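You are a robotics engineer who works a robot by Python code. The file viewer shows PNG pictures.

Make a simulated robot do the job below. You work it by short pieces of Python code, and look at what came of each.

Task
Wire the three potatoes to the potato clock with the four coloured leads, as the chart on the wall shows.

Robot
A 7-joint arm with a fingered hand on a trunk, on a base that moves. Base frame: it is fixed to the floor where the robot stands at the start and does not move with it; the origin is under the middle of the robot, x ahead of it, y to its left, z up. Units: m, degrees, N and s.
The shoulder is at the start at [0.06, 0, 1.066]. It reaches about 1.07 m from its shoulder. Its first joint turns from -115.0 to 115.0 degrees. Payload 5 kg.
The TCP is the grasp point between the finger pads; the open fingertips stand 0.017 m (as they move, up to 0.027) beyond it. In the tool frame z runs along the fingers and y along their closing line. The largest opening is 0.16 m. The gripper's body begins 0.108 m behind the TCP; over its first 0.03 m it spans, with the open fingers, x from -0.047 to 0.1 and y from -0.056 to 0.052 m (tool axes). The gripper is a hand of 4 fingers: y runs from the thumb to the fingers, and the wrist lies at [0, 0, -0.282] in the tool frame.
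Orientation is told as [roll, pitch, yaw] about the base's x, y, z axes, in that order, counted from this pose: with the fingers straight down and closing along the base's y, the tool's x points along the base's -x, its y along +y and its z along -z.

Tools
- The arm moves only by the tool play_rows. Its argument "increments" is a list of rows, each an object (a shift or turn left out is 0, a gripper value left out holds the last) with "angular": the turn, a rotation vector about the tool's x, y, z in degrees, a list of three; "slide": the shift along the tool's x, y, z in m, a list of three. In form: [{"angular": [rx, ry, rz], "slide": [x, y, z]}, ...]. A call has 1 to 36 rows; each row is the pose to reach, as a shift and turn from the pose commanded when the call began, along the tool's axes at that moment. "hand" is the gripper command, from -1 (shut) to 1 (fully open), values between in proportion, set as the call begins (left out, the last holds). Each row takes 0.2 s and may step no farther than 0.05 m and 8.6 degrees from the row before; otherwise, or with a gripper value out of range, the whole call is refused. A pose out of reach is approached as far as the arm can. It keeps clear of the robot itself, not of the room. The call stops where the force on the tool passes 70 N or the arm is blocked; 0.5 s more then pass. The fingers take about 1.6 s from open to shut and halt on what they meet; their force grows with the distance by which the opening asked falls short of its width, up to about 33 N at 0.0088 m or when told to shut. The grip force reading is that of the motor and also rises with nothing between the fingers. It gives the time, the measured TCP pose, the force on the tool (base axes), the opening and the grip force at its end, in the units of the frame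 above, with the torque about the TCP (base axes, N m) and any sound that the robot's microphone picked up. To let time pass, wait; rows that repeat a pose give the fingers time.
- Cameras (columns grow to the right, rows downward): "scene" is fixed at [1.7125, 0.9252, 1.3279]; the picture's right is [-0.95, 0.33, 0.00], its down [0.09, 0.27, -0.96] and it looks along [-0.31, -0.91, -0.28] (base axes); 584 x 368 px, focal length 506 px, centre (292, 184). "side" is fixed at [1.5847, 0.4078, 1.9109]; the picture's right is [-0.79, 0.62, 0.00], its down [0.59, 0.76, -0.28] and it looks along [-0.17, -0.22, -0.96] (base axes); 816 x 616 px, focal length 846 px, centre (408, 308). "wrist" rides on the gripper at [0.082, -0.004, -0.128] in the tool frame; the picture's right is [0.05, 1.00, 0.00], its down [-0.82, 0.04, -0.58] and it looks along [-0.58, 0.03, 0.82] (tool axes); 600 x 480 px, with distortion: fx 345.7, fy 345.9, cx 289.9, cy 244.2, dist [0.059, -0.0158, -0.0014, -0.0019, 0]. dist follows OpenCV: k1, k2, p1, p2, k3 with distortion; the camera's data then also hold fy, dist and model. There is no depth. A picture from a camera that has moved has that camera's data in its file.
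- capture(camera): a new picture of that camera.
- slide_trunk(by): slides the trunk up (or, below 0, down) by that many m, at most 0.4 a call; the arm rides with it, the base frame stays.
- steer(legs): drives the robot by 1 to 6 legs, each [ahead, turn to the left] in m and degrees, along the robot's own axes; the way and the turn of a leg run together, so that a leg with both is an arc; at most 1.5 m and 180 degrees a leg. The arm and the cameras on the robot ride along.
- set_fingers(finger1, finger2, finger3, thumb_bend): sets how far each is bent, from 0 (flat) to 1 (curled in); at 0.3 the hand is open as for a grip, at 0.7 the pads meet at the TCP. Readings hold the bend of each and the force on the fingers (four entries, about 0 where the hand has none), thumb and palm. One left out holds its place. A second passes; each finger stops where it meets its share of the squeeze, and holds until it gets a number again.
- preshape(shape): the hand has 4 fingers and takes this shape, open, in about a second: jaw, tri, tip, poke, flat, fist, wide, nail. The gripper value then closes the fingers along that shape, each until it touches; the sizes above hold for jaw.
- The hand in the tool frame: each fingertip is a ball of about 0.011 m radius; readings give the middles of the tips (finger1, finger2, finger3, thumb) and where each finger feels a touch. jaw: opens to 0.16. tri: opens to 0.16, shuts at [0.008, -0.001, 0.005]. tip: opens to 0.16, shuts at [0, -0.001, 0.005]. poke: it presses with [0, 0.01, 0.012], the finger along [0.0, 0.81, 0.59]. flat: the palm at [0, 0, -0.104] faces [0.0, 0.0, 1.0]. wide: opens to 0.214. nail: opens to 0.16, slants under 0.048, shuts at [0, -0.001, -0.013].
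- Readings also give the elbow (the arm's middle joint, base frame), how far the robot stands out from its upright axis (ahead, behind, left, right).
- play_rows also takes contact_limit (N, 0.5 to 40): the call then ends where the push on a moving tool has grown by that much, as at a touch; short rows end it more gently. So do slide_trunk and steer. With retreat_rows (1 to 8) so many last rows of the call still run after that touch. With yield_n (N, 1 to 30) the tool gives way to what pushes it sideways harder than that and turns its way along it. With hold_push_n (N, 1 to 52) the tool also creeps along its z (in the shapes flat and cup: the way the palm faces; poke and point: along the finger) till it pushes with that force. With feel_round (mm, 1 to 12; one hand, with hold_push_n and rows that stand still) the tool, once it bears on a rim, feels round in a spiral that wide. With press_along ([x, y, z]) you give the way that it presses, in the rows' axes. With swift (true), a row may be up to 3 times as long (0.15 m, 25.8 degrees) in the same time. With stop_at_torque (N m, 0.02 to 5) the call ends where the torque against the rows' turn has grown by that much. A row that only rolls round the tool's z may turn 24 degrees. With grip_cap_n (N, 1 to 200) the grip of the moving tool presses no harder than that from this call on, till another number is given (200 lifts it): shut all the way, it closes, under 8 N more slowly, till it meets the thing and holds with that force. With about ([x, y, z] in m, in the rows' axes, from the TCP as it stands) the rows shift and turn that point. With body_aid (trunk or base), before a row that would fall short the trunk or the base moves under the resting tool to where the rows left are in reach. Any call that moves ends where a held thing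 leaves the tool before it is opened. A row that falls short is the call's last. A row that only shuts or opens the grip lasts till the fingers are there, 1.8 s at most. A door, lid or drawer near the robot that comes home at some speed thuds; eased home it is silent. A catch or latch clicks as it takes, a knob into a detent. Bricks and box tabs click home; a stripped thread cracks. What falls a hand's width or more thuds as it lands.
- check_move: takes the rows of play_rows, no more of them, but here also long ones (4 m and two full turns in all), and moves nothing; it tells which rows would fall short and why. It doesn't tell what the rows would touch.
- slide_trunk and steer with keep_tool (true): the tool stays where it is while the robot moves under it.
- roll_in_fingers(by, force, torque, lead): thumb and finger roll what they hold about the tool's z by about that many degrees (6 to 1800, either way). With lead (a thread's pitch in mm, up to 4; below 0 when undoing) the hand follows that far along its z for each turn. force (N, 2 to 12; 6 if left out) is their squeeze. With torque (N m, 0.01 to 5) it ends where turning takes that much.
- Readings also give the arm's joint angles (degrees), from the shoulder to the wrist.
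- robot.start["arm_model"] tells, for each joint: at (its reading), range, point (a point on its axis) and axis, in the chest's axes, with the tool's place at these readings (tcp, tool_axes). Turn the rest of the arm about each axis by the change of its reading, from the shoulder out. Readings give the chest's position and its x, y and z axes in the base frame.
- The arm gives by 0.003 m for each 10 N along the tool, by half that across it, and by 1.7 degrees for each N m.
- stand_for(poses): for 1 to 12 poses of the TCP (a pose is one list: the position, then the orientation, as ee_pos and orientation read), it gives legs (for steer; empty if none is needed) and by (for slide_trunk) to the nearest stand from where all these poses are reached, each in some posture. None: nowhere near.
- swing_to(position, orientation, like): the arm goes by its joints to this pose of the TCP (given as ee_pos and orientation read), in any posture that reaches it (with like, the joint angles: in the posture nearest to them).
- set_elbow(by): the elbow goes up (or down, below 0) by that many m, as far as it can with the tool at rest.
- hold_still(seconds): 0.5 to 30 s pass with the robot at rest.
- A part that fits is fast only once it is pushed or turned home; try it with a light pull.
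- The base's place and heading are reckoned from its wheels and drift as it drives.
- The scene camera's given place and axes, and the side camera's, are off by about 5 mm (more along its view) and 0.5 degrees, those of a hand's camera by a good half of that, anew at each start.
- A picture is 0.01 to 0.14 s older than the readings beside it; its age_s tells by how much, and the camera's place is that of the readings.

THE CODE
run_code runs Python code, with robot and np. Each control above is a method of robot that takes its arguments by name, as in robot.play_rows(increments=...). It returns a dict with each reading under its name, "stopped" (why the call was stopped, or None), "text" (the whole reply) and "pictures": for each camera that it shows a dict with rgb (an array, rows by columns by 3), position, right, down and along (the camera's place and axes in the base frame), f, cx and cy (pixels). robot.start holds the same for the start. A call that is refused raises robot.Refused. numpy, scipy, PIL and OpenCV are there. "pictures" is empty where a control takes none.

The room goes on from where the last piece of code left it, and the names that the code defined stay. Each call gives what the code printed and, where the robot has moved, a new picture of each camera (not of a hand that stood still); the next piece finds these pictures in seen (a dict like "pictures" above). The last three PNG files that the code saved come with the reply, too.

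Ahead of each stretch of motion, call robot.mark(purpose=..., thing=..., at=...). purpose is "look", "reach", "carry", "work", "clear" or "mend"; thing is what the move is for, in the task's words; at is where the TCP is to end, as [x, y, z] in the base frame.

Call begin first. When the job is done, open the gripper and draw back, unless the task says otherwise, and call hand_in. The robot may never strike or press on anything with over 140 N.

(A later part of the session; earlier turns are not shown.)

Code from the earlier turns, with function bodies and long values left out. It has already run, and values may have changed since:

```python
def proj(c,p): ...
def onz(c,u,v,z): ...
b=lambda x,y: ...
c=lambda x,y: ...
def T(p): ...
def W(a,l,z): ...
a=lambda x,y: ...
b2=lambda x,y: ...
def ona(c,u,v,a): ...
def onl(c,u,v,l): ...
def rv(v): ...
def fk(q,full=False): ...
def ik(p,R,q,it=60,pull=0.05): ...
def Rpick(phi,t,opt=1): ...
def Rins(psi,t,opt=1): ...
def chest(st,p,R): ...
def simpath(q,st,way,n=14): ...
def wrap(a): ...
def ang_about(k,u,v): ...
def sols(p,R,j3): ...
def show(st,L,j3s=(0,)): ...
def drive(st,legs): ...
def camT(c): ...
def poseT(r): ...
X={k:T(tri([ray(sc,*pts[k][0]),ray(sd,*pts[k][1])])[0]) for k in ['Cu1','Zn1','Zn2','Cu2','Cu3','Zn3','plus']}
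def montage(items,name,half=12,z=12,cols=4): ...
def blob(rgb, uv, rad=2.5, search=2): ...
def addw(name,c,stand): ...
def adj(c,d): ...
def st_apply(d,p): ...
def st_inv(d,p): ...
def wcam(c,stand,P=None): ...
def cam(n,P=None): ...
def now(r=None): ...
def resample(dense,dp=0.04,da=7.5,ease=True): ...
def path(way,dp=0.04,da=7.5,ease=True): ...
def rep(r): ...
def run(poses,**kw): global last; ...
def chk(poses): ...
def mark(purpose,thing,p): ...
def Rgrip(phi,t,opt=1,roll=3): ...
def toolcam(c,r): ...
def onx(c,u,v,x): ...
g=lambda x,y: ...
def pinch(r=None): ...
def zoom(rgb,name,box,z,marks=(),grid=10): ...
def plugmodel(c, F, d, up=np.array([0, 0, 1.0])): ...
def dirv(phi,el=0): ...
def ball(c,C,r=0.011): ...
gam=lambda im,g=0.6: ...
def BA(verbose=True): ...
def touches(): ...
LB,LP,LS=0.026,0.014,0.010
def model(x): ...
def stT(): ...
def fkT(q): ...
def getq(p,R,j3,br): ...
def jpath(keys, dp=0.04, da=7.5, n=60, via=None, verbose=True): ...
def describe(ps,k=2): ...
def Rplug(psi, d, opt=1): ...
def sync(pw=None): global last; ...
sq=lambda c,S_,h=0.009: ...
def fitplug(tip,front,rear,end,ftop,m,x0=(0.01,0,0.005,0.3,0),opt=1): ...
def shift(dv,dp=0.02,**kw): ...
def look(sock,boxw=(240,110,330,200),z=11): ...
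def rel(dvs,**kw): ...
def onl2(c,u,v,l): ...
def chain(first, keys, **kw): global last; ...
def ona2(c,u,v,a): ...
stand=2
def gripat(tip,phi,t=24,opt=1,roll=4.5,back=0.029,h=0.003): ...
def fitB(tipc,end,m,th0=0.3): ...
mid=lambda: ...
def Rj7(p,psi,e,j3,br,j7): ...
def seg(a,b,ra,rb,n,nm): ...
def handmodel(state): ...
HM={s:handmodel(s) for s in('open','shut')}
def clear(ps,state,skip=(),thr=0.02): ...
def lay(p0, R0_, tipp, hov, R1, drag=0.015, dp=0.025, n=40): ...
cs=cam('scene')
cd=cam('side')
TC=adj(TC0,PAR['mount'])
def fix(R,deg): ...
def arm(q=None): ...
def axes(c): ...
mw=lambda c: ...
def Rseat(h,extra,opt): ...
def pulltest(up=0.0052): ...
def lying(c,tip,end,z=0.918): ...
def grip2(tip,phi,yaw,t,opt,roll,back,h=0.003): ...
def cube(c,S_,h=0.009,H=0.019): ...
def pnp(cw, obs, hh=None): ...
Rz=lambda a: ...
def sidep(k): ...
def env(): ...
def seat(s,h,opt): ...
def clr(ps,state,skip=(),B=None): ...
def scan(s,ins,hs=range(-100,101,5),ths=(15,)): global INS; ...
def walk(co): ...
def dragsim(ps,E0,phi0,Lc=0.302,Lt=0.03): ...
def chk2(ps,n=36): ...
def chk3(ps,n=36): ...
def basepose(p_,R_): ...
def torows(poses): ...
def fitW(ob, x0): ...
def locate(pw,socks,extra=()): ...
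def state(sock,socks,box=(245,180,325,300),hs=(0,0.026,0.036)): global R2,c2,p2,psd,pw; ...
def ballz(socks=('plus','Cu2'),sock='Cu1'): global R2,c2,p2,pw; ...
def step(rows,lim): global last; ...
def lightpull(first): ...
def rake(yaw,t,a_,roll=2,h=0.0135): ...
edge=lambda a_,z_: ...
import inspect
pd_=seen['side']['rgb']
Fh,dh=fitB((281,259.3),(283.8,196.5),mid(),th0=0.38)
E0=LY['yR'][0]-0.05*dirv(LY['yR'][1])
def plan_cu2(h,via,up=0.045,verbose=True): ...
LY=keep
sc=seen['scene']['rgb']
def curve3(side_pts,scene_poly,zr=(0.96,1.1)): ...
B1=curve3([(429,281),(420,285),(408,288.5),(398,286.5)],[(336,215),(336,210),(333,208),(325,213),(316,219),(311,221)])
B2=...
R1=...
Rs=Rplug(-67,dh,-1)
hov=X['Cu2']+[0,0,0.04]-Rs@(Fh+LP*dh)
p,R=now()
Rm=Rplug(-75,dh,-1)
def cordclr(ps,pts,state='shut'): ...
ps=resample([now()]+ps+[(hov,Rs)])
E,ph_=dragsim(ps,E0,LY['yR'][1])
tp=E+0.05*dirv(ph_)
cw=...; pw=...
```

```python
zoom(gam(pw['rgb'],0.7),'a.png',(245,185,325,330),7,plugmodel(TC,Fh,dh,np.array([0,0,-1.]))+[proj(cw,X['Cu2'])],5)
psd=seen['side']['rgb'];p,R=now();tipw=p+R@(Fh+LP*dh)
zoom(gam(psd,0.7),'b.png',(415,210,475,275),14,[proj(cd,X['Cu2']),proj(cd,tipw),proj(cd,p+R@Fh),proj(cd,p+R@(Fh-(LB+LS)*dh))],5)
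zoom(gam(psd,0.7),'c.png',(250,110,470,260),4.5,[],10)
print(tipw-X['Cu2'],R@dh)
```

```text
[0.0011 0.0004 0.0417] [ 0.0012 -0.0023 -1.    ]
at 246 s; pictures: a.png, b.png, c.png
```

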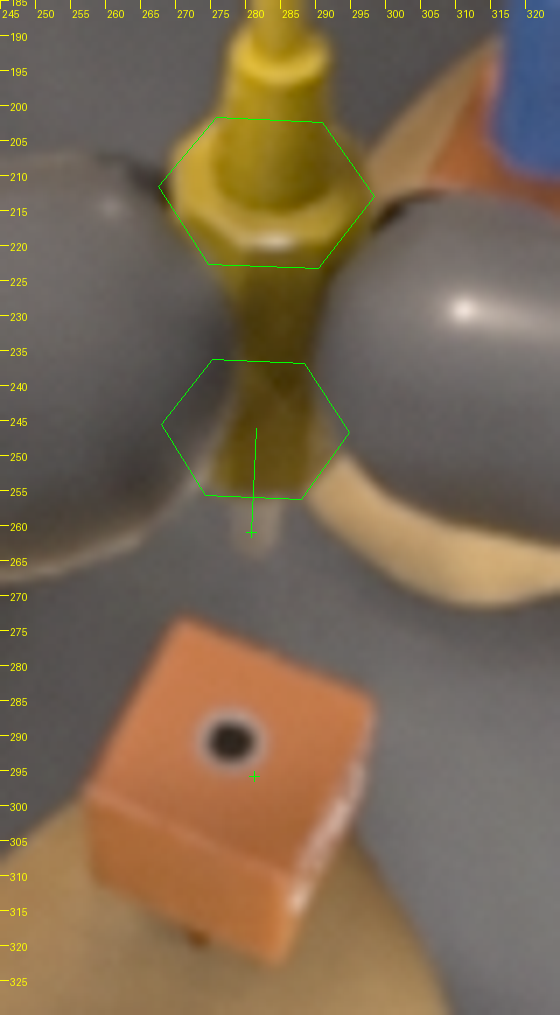

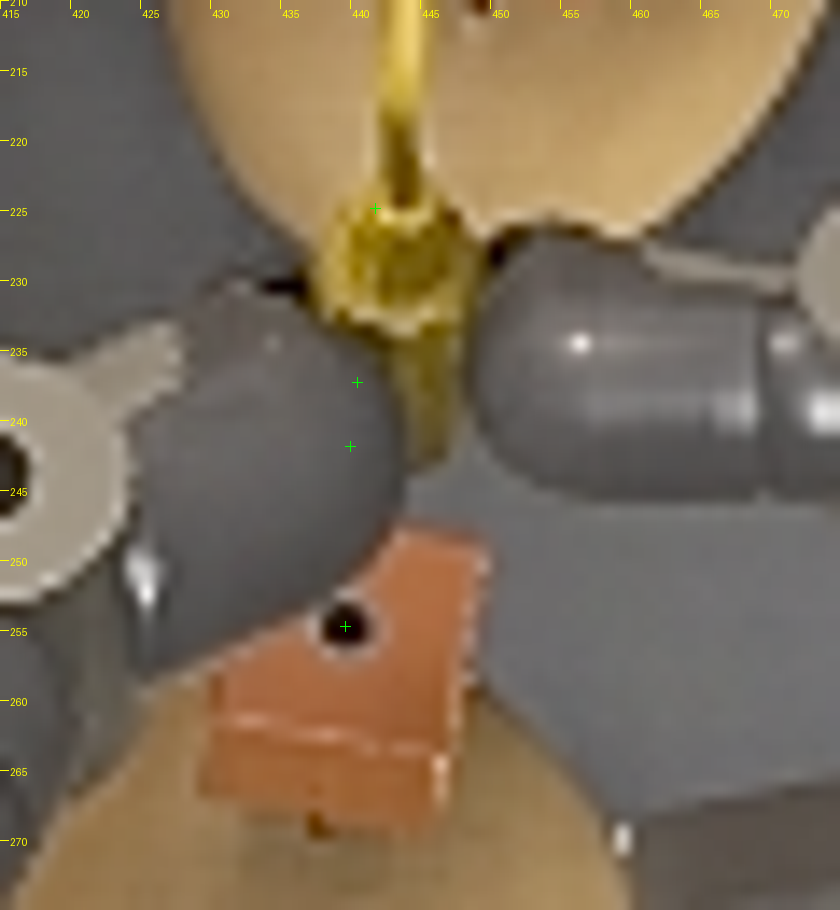

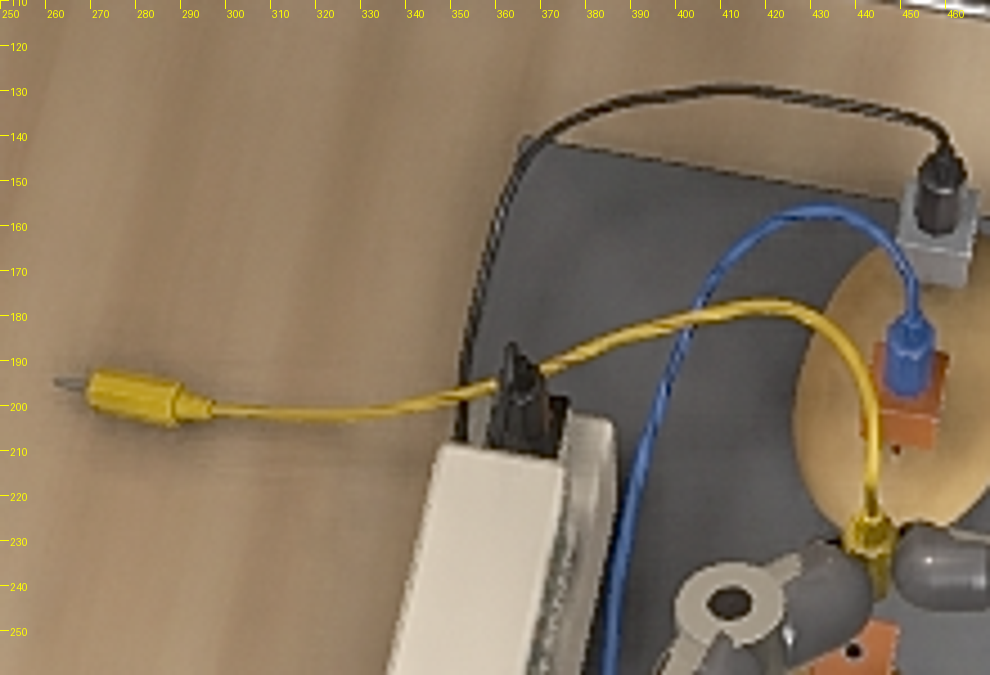

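```python
Fh,dh=fitB((281.3,261.5),(284.5,191.5),mid(),th0=0.36)
it=[]
for s_,cs_ in(('Zn2',((1,1),(-1,1),(-1,-1))),('Zn3',((-1,1),(-1,-1))),('Cu3',((-1,1),(1,1))),('plus',((-1,-1),))):
    for sa,sl in cs_: it.append((gam(pw['rgb'],0.7),proj(cw,X[s_]+[sa*0.0095,sl*0.0095,0]),'%s %d %d'%(s_,sa,sl)))
montage(it,'a.png',half=12,z=10)
c2,p2,R2=pnp(cw,[('Cu2',0,0,0,277.8,291),('Cu2',1,-1,0,271,273.2),('Cu2',-1,-1,0,298.6,285),('Cu2',-1,1,0,286.5,310.5),('Cu2',1,1,0,256.8,297.7),('Cu2',-1,1,1,284.5,322.7),('Cu2',1,1,1,258.3,311.2)])
print(p2+R2@(Fh+LP*dh)-X['Cu2'],R2@dh)
```

```text
F [-0.0149 -0.0022  0.0017] d [-0.9623  0.006   0.2721] theta 15.8 [ 0.1 -0.   0.3 -0.6  0.1 -0.1  0.1  0. ]
shift mm [-2.4271  1.4081 -1.2598] turn [ 0.0333  0.076  -0.1049] cube [ 9.5755 20.0617] res [ 0.4  0.2  0.1 -0.2 -0.1 -0.3 -0.8  0.1  0.4  0.2  0.1  0.2 -0.1 -0.3]
[-0.0023  0.0028  0.0398] [-0.0354  0.0796 -0.9962]
at 246 s; pictures: a.png
```

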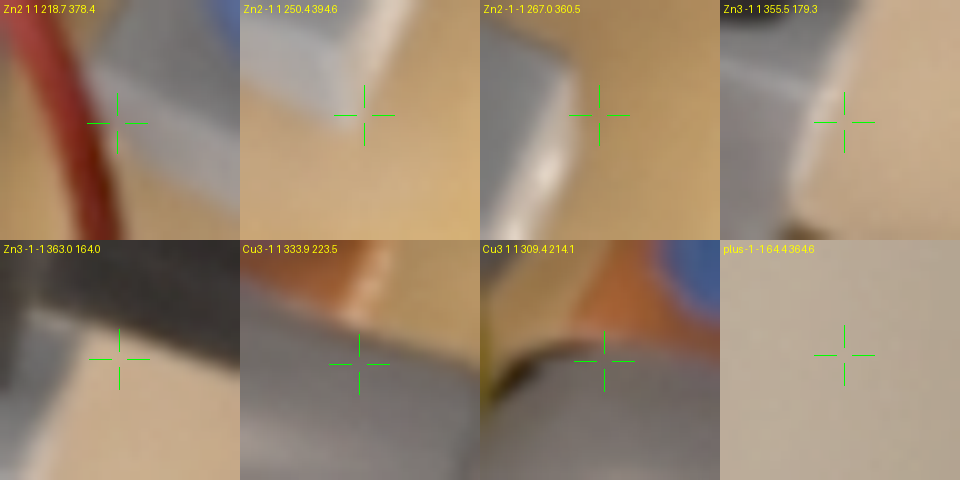

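```python
c2,p2,R2=pnp(cw,[('Cu2',0,0,0,277.8,291),('Cu2',1,-1,0,271,273.2),('Cu2',-1,-1,0,298.6,285),('Cu2',-1,1,0,286.5,310.5),('Cu2',1,1,0,256.8,297.7),('Cu2',-1,1,1,284.5,322.7),('Cu2',1,1,1,258.3,311.2),
 ('Zn2',1,1,0,215.5,372.2),('Zn2',-1,-1,0,264.5,354.8),('Zn2',-1,1,1,248.5,396),('Zn3',-1,-1,0,359.5,160.5)])
print(p2+R2@(Fh+LP*dh)-X['Cu2'],R2@dh)
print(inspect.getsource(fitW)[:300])
tw,dw=fitW([(c2,0.00175,281.3,261.5,0.7),(c2,0.05,284.5,191.5,1),(c2,0.04,283.8,209.5,1),(cd,0.04,443.2,228.3,0.5),(cd,0.05,443.6,225,0.7)],p2+R2@(Fh+LP*dh))
print(tw-X['Cu2'],dw,R2.T@dw,R2.T@(tw-LP*dw-p2))
zoom(gam(psd,0.7),'b.png',(428,215,460,250),26,plugmodel(cd,tw-LP*dw,dw,np.array([0.39,-0.92,0]))+[proj(cd,tw-0.05*dw)],5)
zoom(gam(pw['rgb'],0.7),'a.png',(255,180,315,275),10,plugmodel(c2,tw-LP*dw,dw,np.array([0.39,-0.92,0]))+[proj(c2,tw-0.05*dw)],5)
```

```text
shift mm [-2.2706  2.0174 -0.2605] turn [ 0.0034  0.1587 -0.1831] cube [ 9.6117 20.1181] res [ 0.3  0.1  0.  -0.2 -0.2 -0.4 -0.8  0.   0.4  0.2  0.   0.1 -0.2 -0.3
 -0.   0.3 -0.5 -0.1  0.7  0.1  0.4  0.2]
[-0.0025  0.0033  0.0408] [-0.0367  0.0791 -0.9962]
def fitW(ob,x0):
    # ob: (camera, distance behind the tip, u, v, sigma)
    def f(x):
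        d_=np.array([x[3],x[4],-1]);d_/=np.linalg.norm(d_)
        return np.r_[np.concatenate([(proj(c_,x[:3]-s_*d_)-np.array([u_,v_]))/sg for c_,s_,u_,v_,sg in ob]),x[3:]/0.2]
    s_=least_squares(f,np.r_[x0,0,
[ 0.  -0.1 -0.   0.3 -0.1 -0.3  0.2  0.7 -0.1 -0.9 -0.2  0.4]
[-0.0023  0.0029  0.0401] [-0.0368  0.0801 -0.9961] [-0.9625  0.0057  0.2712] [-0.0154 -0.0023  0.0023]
at 246 s; pictures: b.png, a.png
```

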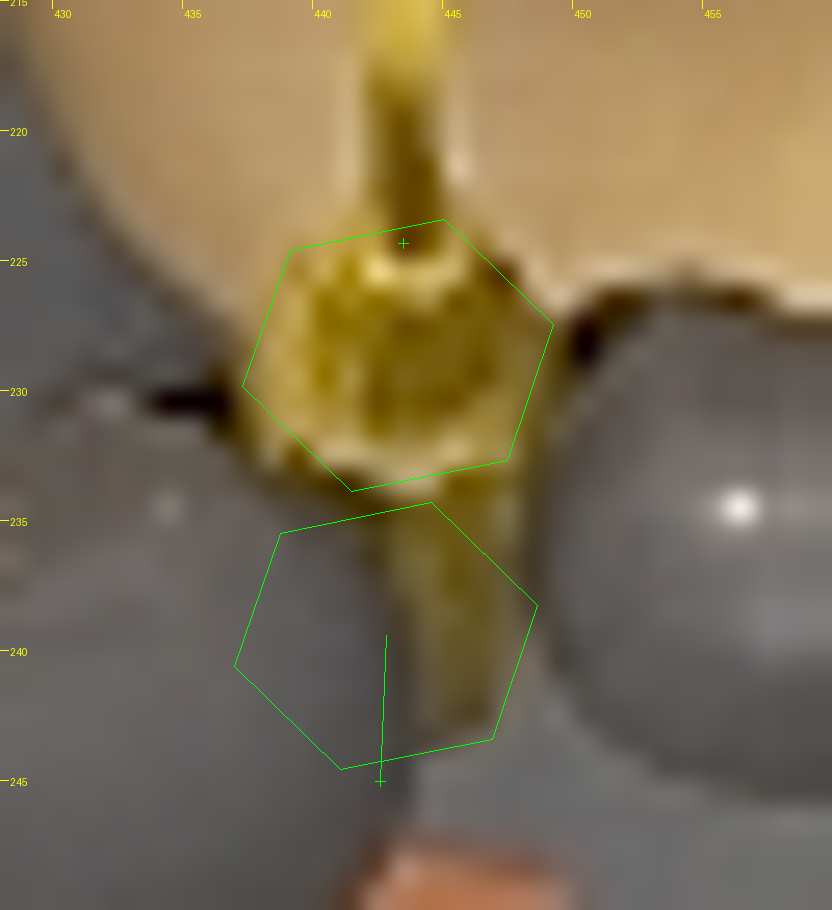

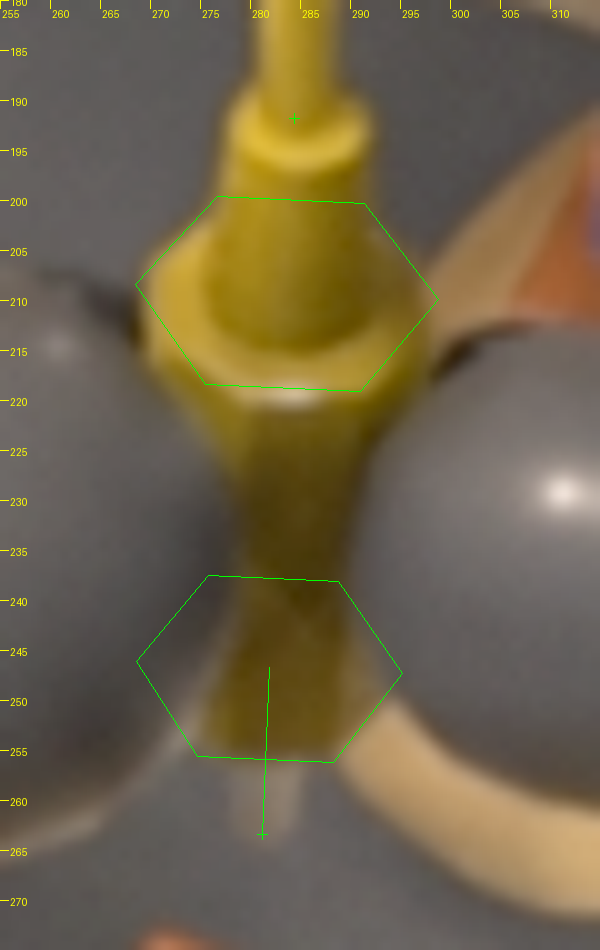

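```python
dh=R2.T@dw;Fh=R2.T@(tw-LP*dw-p2)
for h in(-72,-70,-67,-64):
    R_=Rplug(h,dh,-1);P_=(X['Cu2']-R_@Fh-[0,0,0.001],R_);print(h,end=' ');clear([P_],'shut',thr=0.025);clear([P_],'open',thr=0.025)
show(stT(),[('seat',P_)],(-44,))
```

```text
-72 clearance mm: {'Cu1plug': '6 body@0', 'Cu2': '7 thumb@0', 'Zn1': '9 body@0', 'Zn2plug': '15 thumb@0', 'display': '15 thumb@0', 'Zn2': '17 thumb@0', 'Cu1': '21 body@0'}
clearance mm: {'Cu1plug': '6 body@0', 'Zn1': '9 body@0', 'display': '10 thumb@0', 'Cu2': '10 thumb@0', 'Zn2plug': '15 thumb@0', 'Zn2': '17 thumb@0', 'Cu1': '21 body@0'}
-70 clearance mm: {'Cu2': '7 thumb@0', 'Cu1plug': '10 body@0', 'Zn1': '11 body@0', 'Zn2plug': '14 thumb@0', 'Zn2': '17 thumb@0', 'display': '18 thumb@0', 'Cu1': '24 body@0'}
clearance mm: {'Cu1plug': '10 body@0', 'Cu2': '10 thumb@0', 'Zn1': '11 body@0', 'display': '12 thumb@0', 'Zn2plug': '14 thumb@0', 'Zn2': '16 thumb@0', 'Cu1': '24 body@0'}
-67 clearance mm: {'Cu2': '7 thumb@0', 'Zn2plug': '13 thumb@0', 'Zn1': '15 body@0', 'Cu1plug': '16 body@0', 'Zn2': '16 thumb@0', 'display': '21 thumb@0'}
clearance mm: {'Cu2': '10 thumb@0', 'Zn2plug': '13 thumb@0', 'Zn1': '15 body@0', 'display': '15 thumb@0', 'Zn2': '16 thumb@0', 'Cu1plug': '16 body@0'}
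-64 clearance mm: {'Cu2': '7 thumb@0', 'Zn2plug': '11 thumb@0', 'Zn2': '15 thumb@0', 'Zn1': '19 body@0', 'Cu1plug': '22 body@0', 'display': '25 thumb@0'}
clearance mm: {'Cu2': '10 thumb@0', 'Zn2plug': '12 thumb@0', 'Zn2': '15 thumb@0', 'display': '19 thumb@0', 'Zn1': '19 body@0', 'Cu1plug': '22 body@0'}
(np.float64(-0.42335404508069563), np.float64(0.10791837454167634), np.float64(1.2646342446703365), np.float64(-17.402082151872413))
 seat      [-85, 66, -44, 134, -84, 38, -100] [116, -38, 100]
at 246 s; pictures: none, as the robot has not moved
```

```python
def cmd_of(pt_,Rt):
    p_,R_=now();Q_=R_@R2.T;return p_+Q_@(pt_-p2),Q_@Rt
Rs=Rplug(-66,dh,-1)
tg=cmd_of(X['Cu2']+[0,0,0.0045]-Rs@(Fh+LP*dh),Rs);mdl=cmd_of(X['Cu2']+[0,0,0.018]-Rs@(Fh+LP*dh),Rs)
ps=path([mdl,tg],dp=0.012,da=3)
run(ps)
pw=sync();cw=wcam(camT(pw),stand);psd=robot.capture(camera='side')['pictures']['side']
zoom(gam(pw['rgb'],0.7),'a.png',(245,180,325,305),8,[],5)
zoom(gam(psd['rgb'],0.7),'b.png',(420,220,465,275),17,[proj(cd,X['Cu2']+[0,0,z_]) for z_ in(0,0.0445,0.0545)],5)
```

```text
stop None | p [ 0.0641 -0.0366  1.0341] | F [-0.2917  0.1221  0.5   ] | w 0.0014 g 14.8 | ff [0.0, 13.3, 0.0, 0.0, 13.1, 0.0] | q [-79.2, 58.7, -40.2, 134.5, -88.9, 47.0, -104.6]
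   tips [[0.0304, 0.0928, 0.0048], [-0.0008, 0.0114, -0.0111], [-0.0297, 0.1012, 0.0028], [0.0002, -0.016, -0.0127]] {'touch': [None, [-0.0008, 0.0046, -0.0019], None, [-0.0019, -0.0081, -0.002]], "joints allow a turn about the tool's z of": [280.0, -60.0], 'stops so far': '2, the hardest at 73 N'}
at 247 s; pictures: scene, wrist, side, a.png, b.png
```

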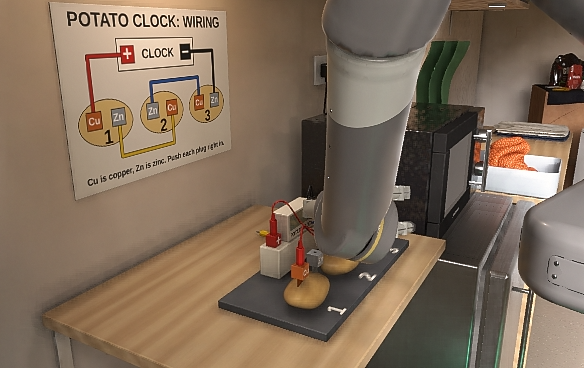

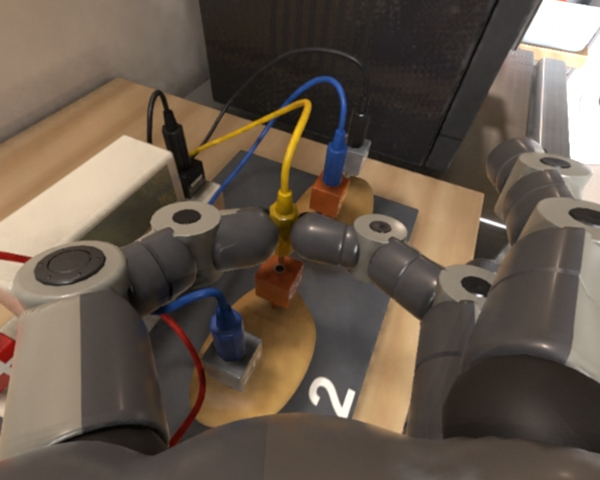

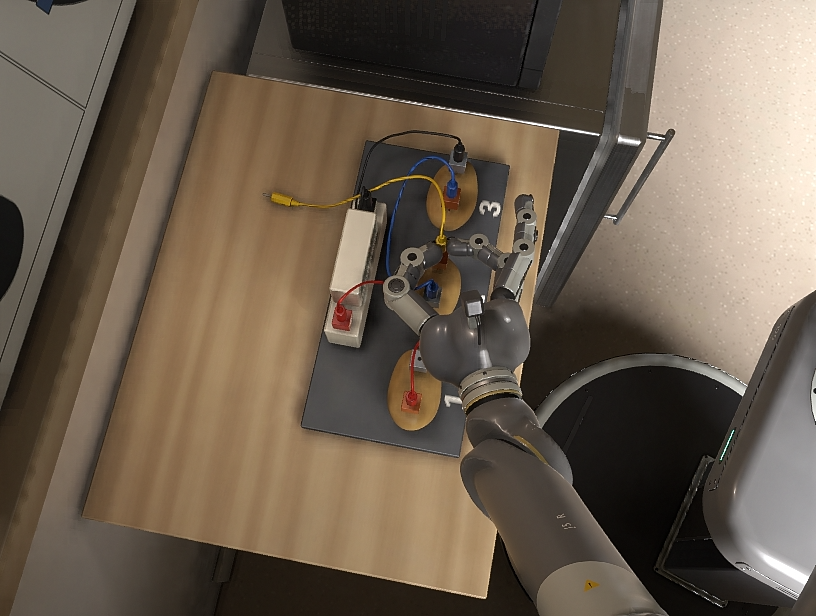

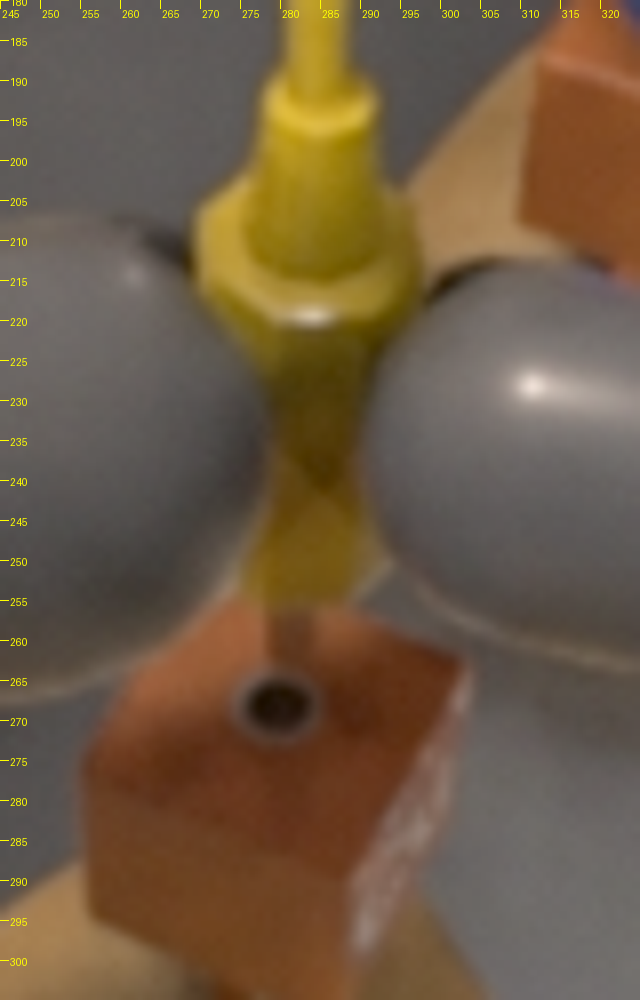

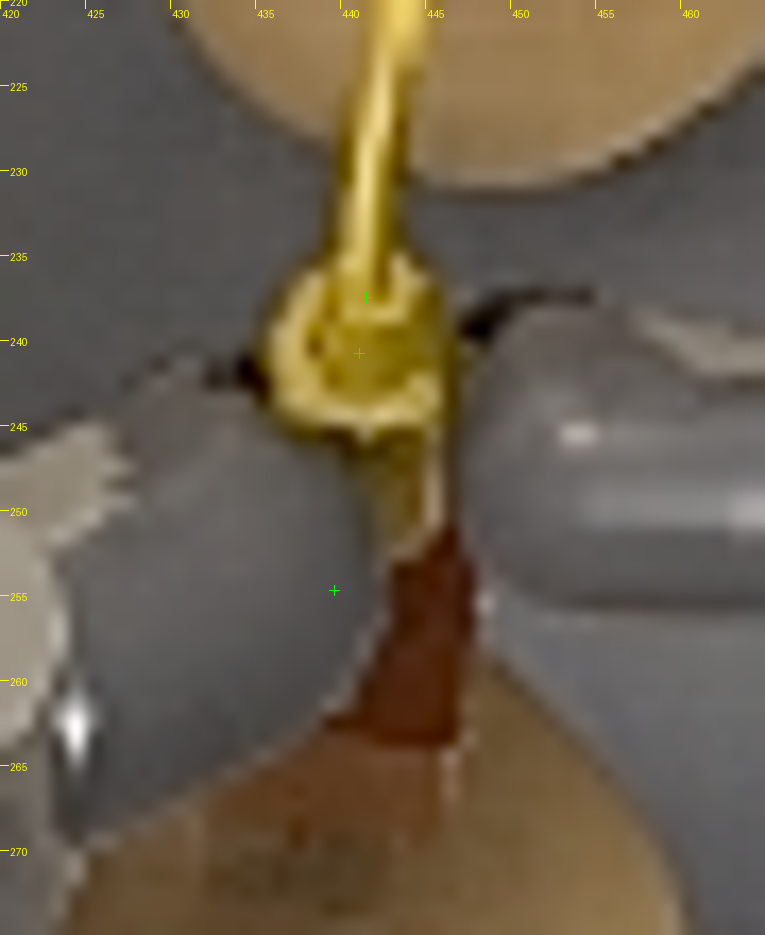

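```python
c2,p2,R2=pnp(cw,[('Cu2',0,0,0,279.8,268.1),('Cu2',-1,-1,0,303.5,262.3),('Cu2',-1,1,0,289,290.5),('Cu2',1,1,0,255,276),('Cu2',1,1,1,256.3,294.5),('Cu3',1,1,0,312.5,186.5),('Cu3',1,1,1,309.7,207.5)])
print(p2+R2@(Fh+LP*dh)-X['Cu2'],R2@dh)
tw,dw=fitW([(c2,0.00175,281.2,261.5,0.7),(c2,0.05,284.8,191.7,1),(c2,0.04,283.6,209.5,1),(cd,0.04,441.1,240.4,0.5),(cd,0.05,441.7,236.7,0.7)],p2+R2@(Fh+LP*dh))
print(tw-X['Cu2'],dw)
print(proj(c2,tw),proj(c2,[tw[0],tw[1],X['Cu2'][2]]),proj(c2,X['Cu2']))
```

```text
shift mm [-1.1193  2.2316  0.4556] turn [ 0.1571  0.0285 -0.193 ] cube [ 9.6169 19.3676] res [ 0.1  0.7  0.4 -0.  -0.3 -0.5 -0.  -0.4 -0.3  0.2  0.1 -0.1  0.1  0.1]
[-0.0001 -0.0011  0.0037] [-0.0024  0.0023 -1.    ]
[-0.1  0.1 -0.3  0.2  0.  -0.2  0.5 -0.4  0.   0.2 -0.   0. ]
[-0.0001 -0.001   0.0037] [-0.0013  0.0034 -1.    ]
[281.0447 263.5257] [280.852  267.5346] [279.913  268.8053]
at 247 s; pictures: none, as the robot has not moved
```

```python
mark('work','yellow lead',X['Cu2']-R2@Fh)
c_=np.array([0.0002,0.0009,0])
r=step([c_+[0,0,-z_] for z_ in(0.001,0.0025,0.004,0.0055,0.007,0.0085,0.0097)],6);print();rep(r)
def st2():
    global pw,cw,psd
    pw=sync();cw=wcam(camT(pw),stand);psd=robot.capture(camera='side')['pictures']['side']
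    zoom(gam(pw['rgb'],0.65),'a.png',(245,180,325,305),8,[],5)
    u,v=proj(cd,X[SK]).astype(int);zoom(gam(psd['rgb'],0.7),'b.png',(u-22,v-32,u+23,v+20),17,[proj(cd,X[SK]+[0,0,z_]) for z_ in(0,0.026,0.036)],5)
SK='Cu2';pA=now()[0];st2();print(now()[0])
```

```text
None [-0.0563 -0.2164  3.1   ] None 
stop None | p [ 0.0653 -0.0356  1.0246] | F [-0.0563 -0.2164  3.1   ] | w 0.0012 g 31.7 | ff [0.0, 21.0, 0.0, 0.0, 20.7, 0.0] | q [-78.8, 59.9, -39.4, 133.8, -88.7, 47.0, -103.9]
   tips [[0.0304, 0.0955, 0.0052], [0.0001, 0.0117, -0.0113], [-0.0296, 0.1019, 0.0023], [0.0002, -0.016, -0.0127]] {'touch': [None, [-0.0022, 0.0042, -0.0009], None, [-0.002, -0.0083, -0.0007]], "joints allow a turn about the tool's z of": [360.0, -60.0], 'stops so far': '2, the hardest at 73 N'}
[ 0.0656 -0.0355  1.0251]
at 249 s; pictures: scene, wrist, side, a.png, b.png
```

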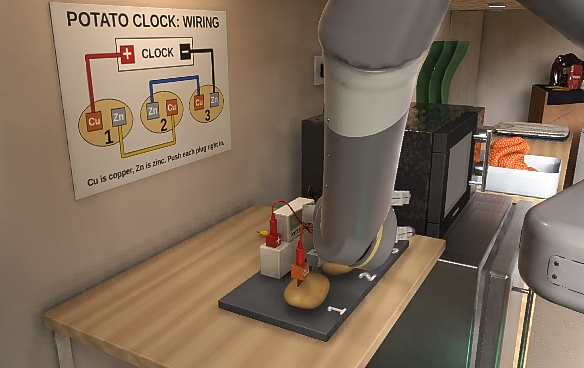

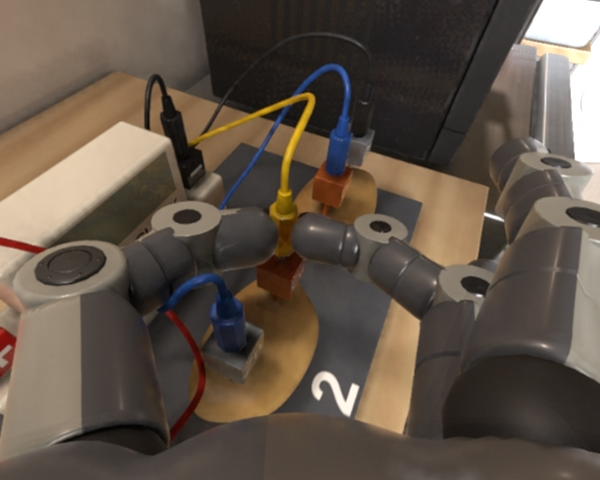

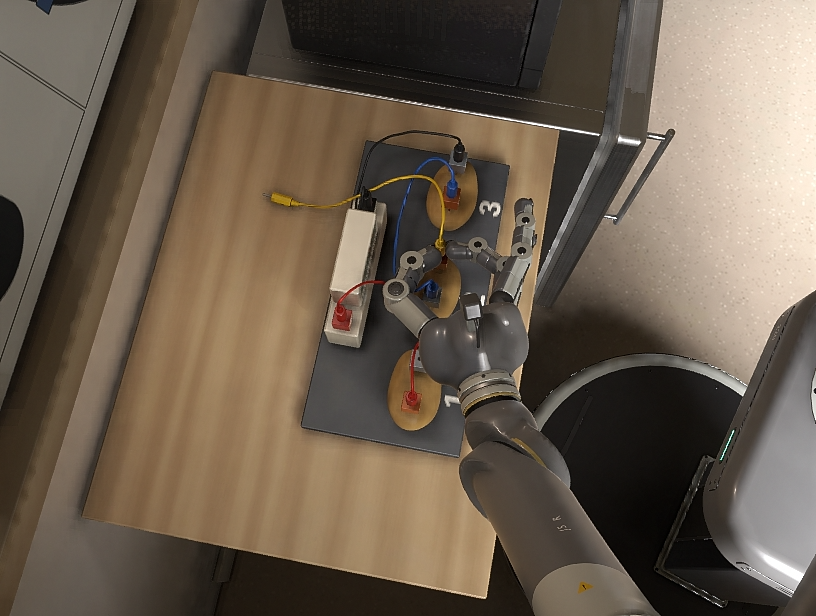

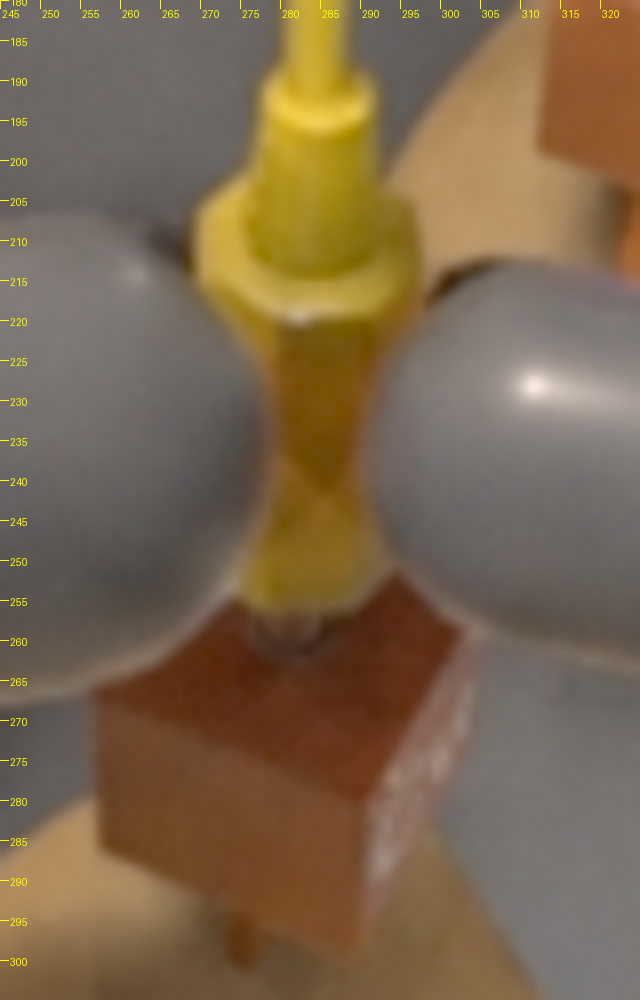

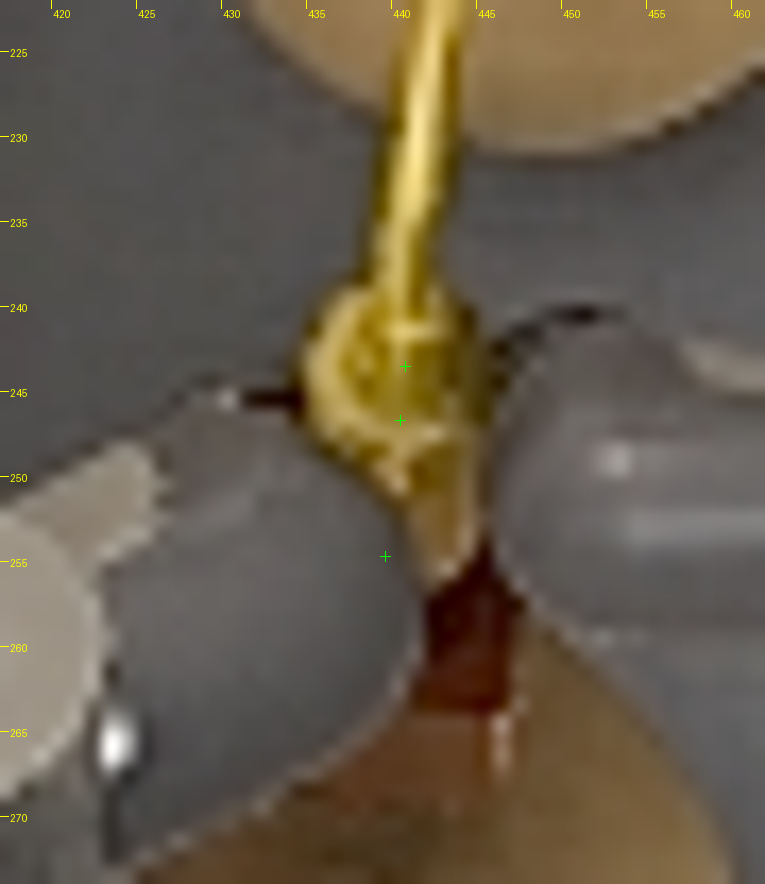

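```python
c_=np.array([-0.0006,-0.0002,0])
r=step([c_*min(1,z_/0.003)+[0,0,-z_] for z_ in(0.0015,0.003,0.0045,0.006,0.0072,0.0083,0.0093,0.0102,0.011)],6.5);print();rep(r)
st2();print(now()[0])
```

```text
stopped in row 7: the force on [-1.8818  0.5821 -6.8   ] None 
stop stopped in row 7: the force on the tool changed by as much as was asked; the commanded pose now lies on the row's line, as far along as the tool got | p [ 0.0655 -0.0349  1.0178] | F [-1.8818  0.5821 -6.8   ] | w 0.0001 g 32.6 | ff [0.0, 28.9, 0.0, 0.0, 28.0, 0.1] | q [-78.5, 60.8, -38.8, 133.5, -88.7, 46.8, -103.2]
   tips [[0.0304, 0.0955, 0.0052], [-0.0003, 0.0109, -0.0114], [-0.0296, 0.1019, 0.0023], [0.0002, -0.016, -0.0127]] {'touch': [None, [-0.001, 0.0035, -0.0008], None, [0.0, -0.0083, -0.001]], "joints allow a turn about the tool's z of": [360.0, -60.0], 'stops so far': '2, the hardest at 73 N', 'stopped in row 7': "the force on the tool changed by as much as was asked; the commanded pose now lies on the row's line, as far along as the tool got"}
[ 0.0663 -0.0365  1.0192]
at 251 s; pictures: scene, wrist, side, a.png, b.png
```

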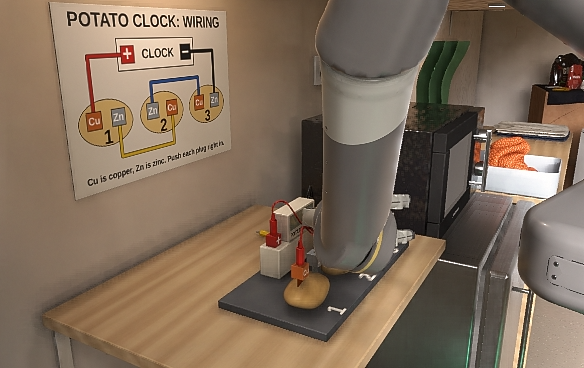

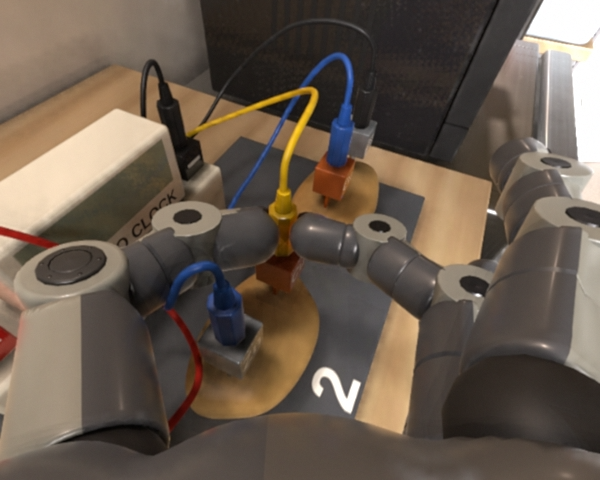

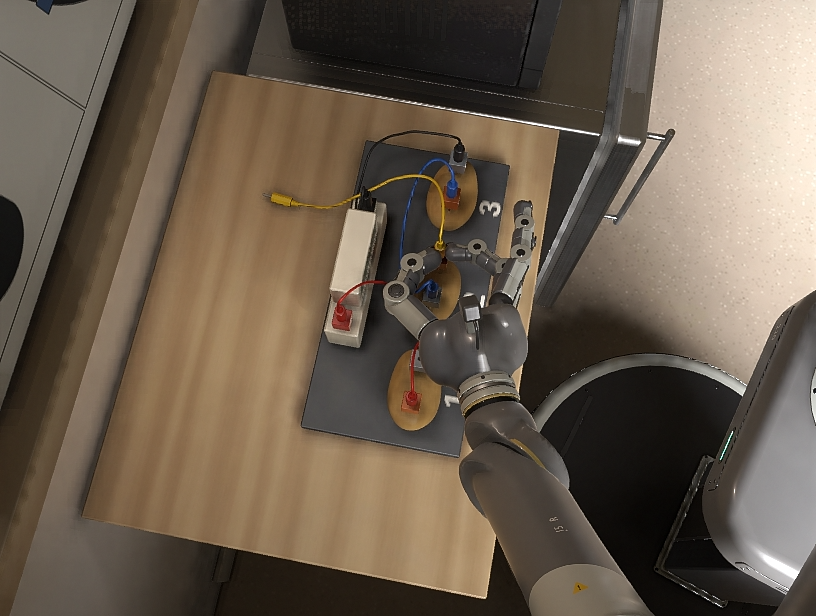

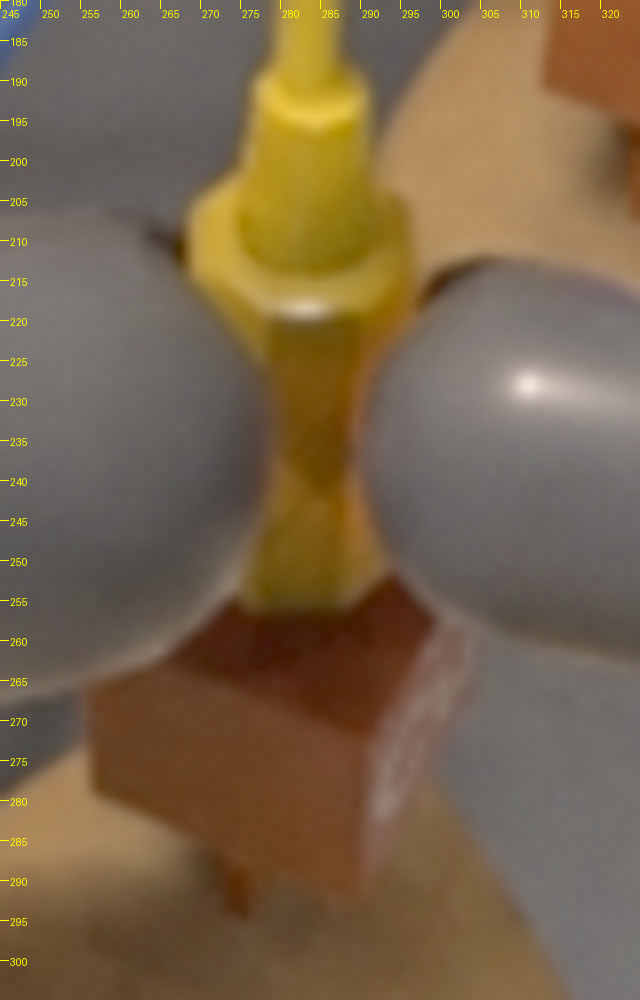

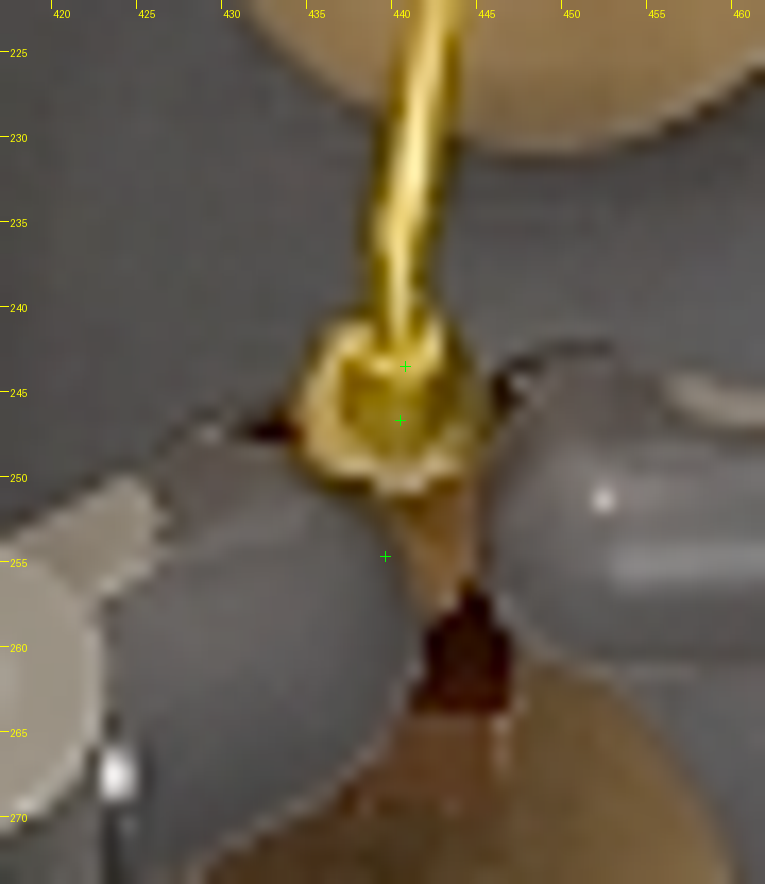

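```python
c_=np.array([-0.0005,0.0003,0])
r=step([c_*min(1,z_/0.003)+[0,0,-z_] for z_ in(0.0015,0.003,0.004,0.005,0.0058,0.0064,0.0064,0.0064)],18);print();rep(r)
st2();print(now()[0])
```

```text
None [0.6891 0.7126 8.26  ] snap 
stop None | p [ 0.0644 -0.0355  1.0161] | F [0.5732 0.9599 8.8   ] | w 0.0001 g 33.1 | ff [0.0, 29.4, 0.0, 0.0, 30.3, 0.1] | q [-78.3, 61.4, -38.5, 133.1, -88.6, 47.1, -102.6]
   tips [[0.0304, 0.094, 0.0051], [-0.0003, 0.0109, -0.0114], [-0.0303, 0.1034, 0.0016], [-0.0001, -0.0158, -0.0118]] {'mean force': [0.99, -0.05, 8.26], 'touch': [None, [-0.0011, 0.0037, -0.0006], None, [-0.0001, -0.0077, -0.0013]], "joints allow a turn about the tool's z of": [360.0, -70.0], 'heard': 'snap', 'stops so far': '2, the hardest at 73 N'}
[ 0.0657 -0.0352  1.0169]
at 253 s; pictures: scene, wrist, side, a.png, b.png
```

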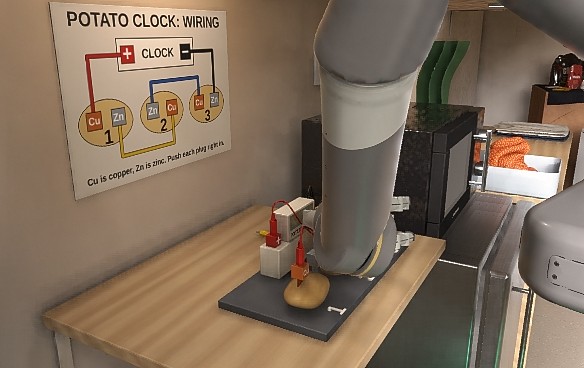

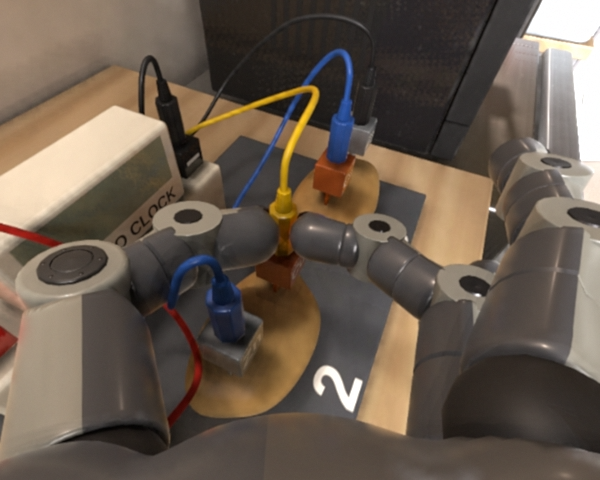

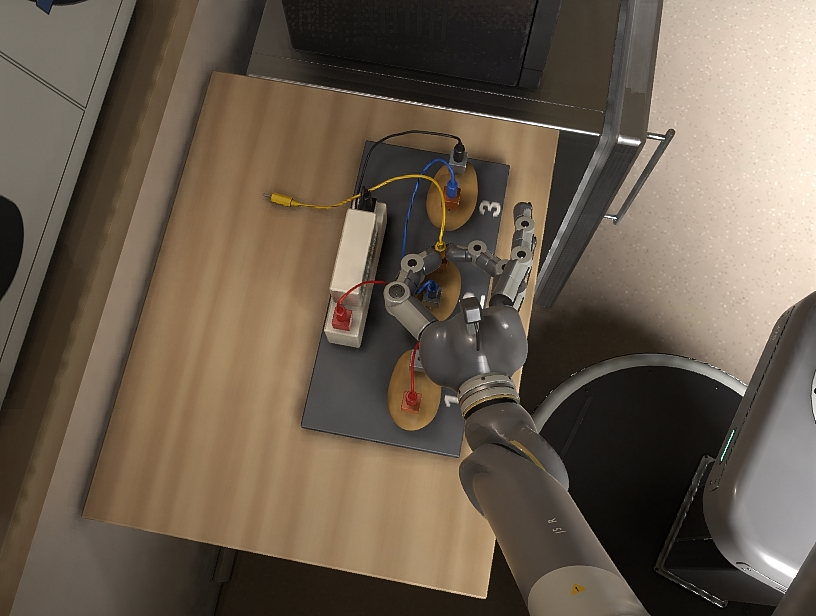

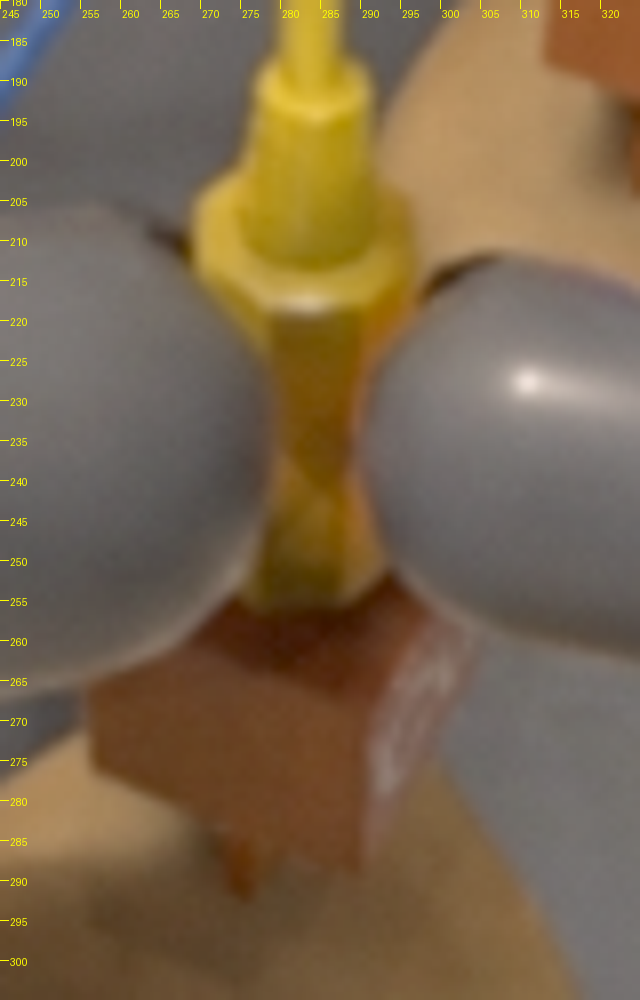

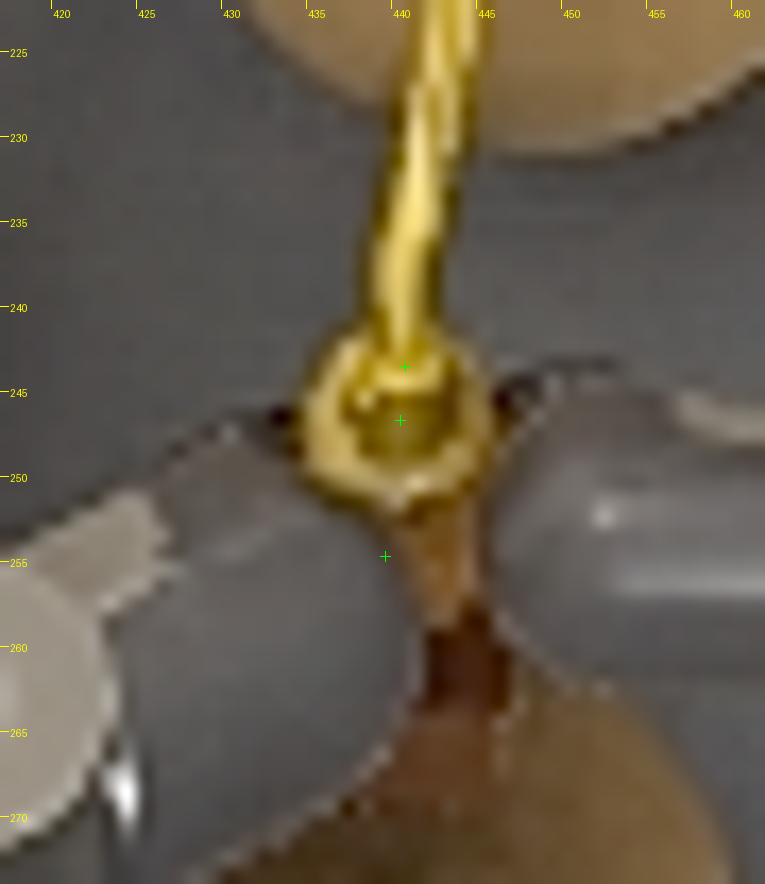

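```python
c2,p2,R2=pnp(cw,[('Cu2',-1,1,0,290.5,268.3),('Cu2',1,1,1,256.3,276.2),('Cu2',-1,1,1,289.5,289.6),('Cu3',1,1,1,312.8,187.6)])
tw,dw=fitW([(c2,0.05,284,189.8,1),(c2,0.04,283.2,208.2,1),(cd,0.04,440.1,246.5,0.5),(cd,0.05,440.6,243,0.7),(cd,0.007,*proj(cd,X['Cu2']-[0,0,0.007]),0.3)],X['Cu2']-[0,0,0.013])
print(tw-X['Cu2'],dw)
zoom(gam(pw['rgb'],0.6),'a.png',(250,180,320,300),8,plugmodel(c2,X['Cu2'],np.array([0,0,-1.]),np.array([0.39,-0.92,0]))+[proj(c2,X['Cu2']+[0,0,0.036])],5)
```

```text
shift mm [-2.5296  1.5915 -0.6437] turn [ 0.1429  0.0033 -0.1801] cube [ 9.5048 19.5345] res [ 0.3 -0.1 -0.  -0.2 -0.4  0.3  0.2  0.1]
[-0.4  0.4 -0.3 -0.3  0.8 -0.4  0.3 -0.1 -0.   0.1 -0.   0.1]
[-0.      0.0003 -0.0136] [-0.0047  0.0179 -0.9998]
at 253 s; pictures: a.png
```

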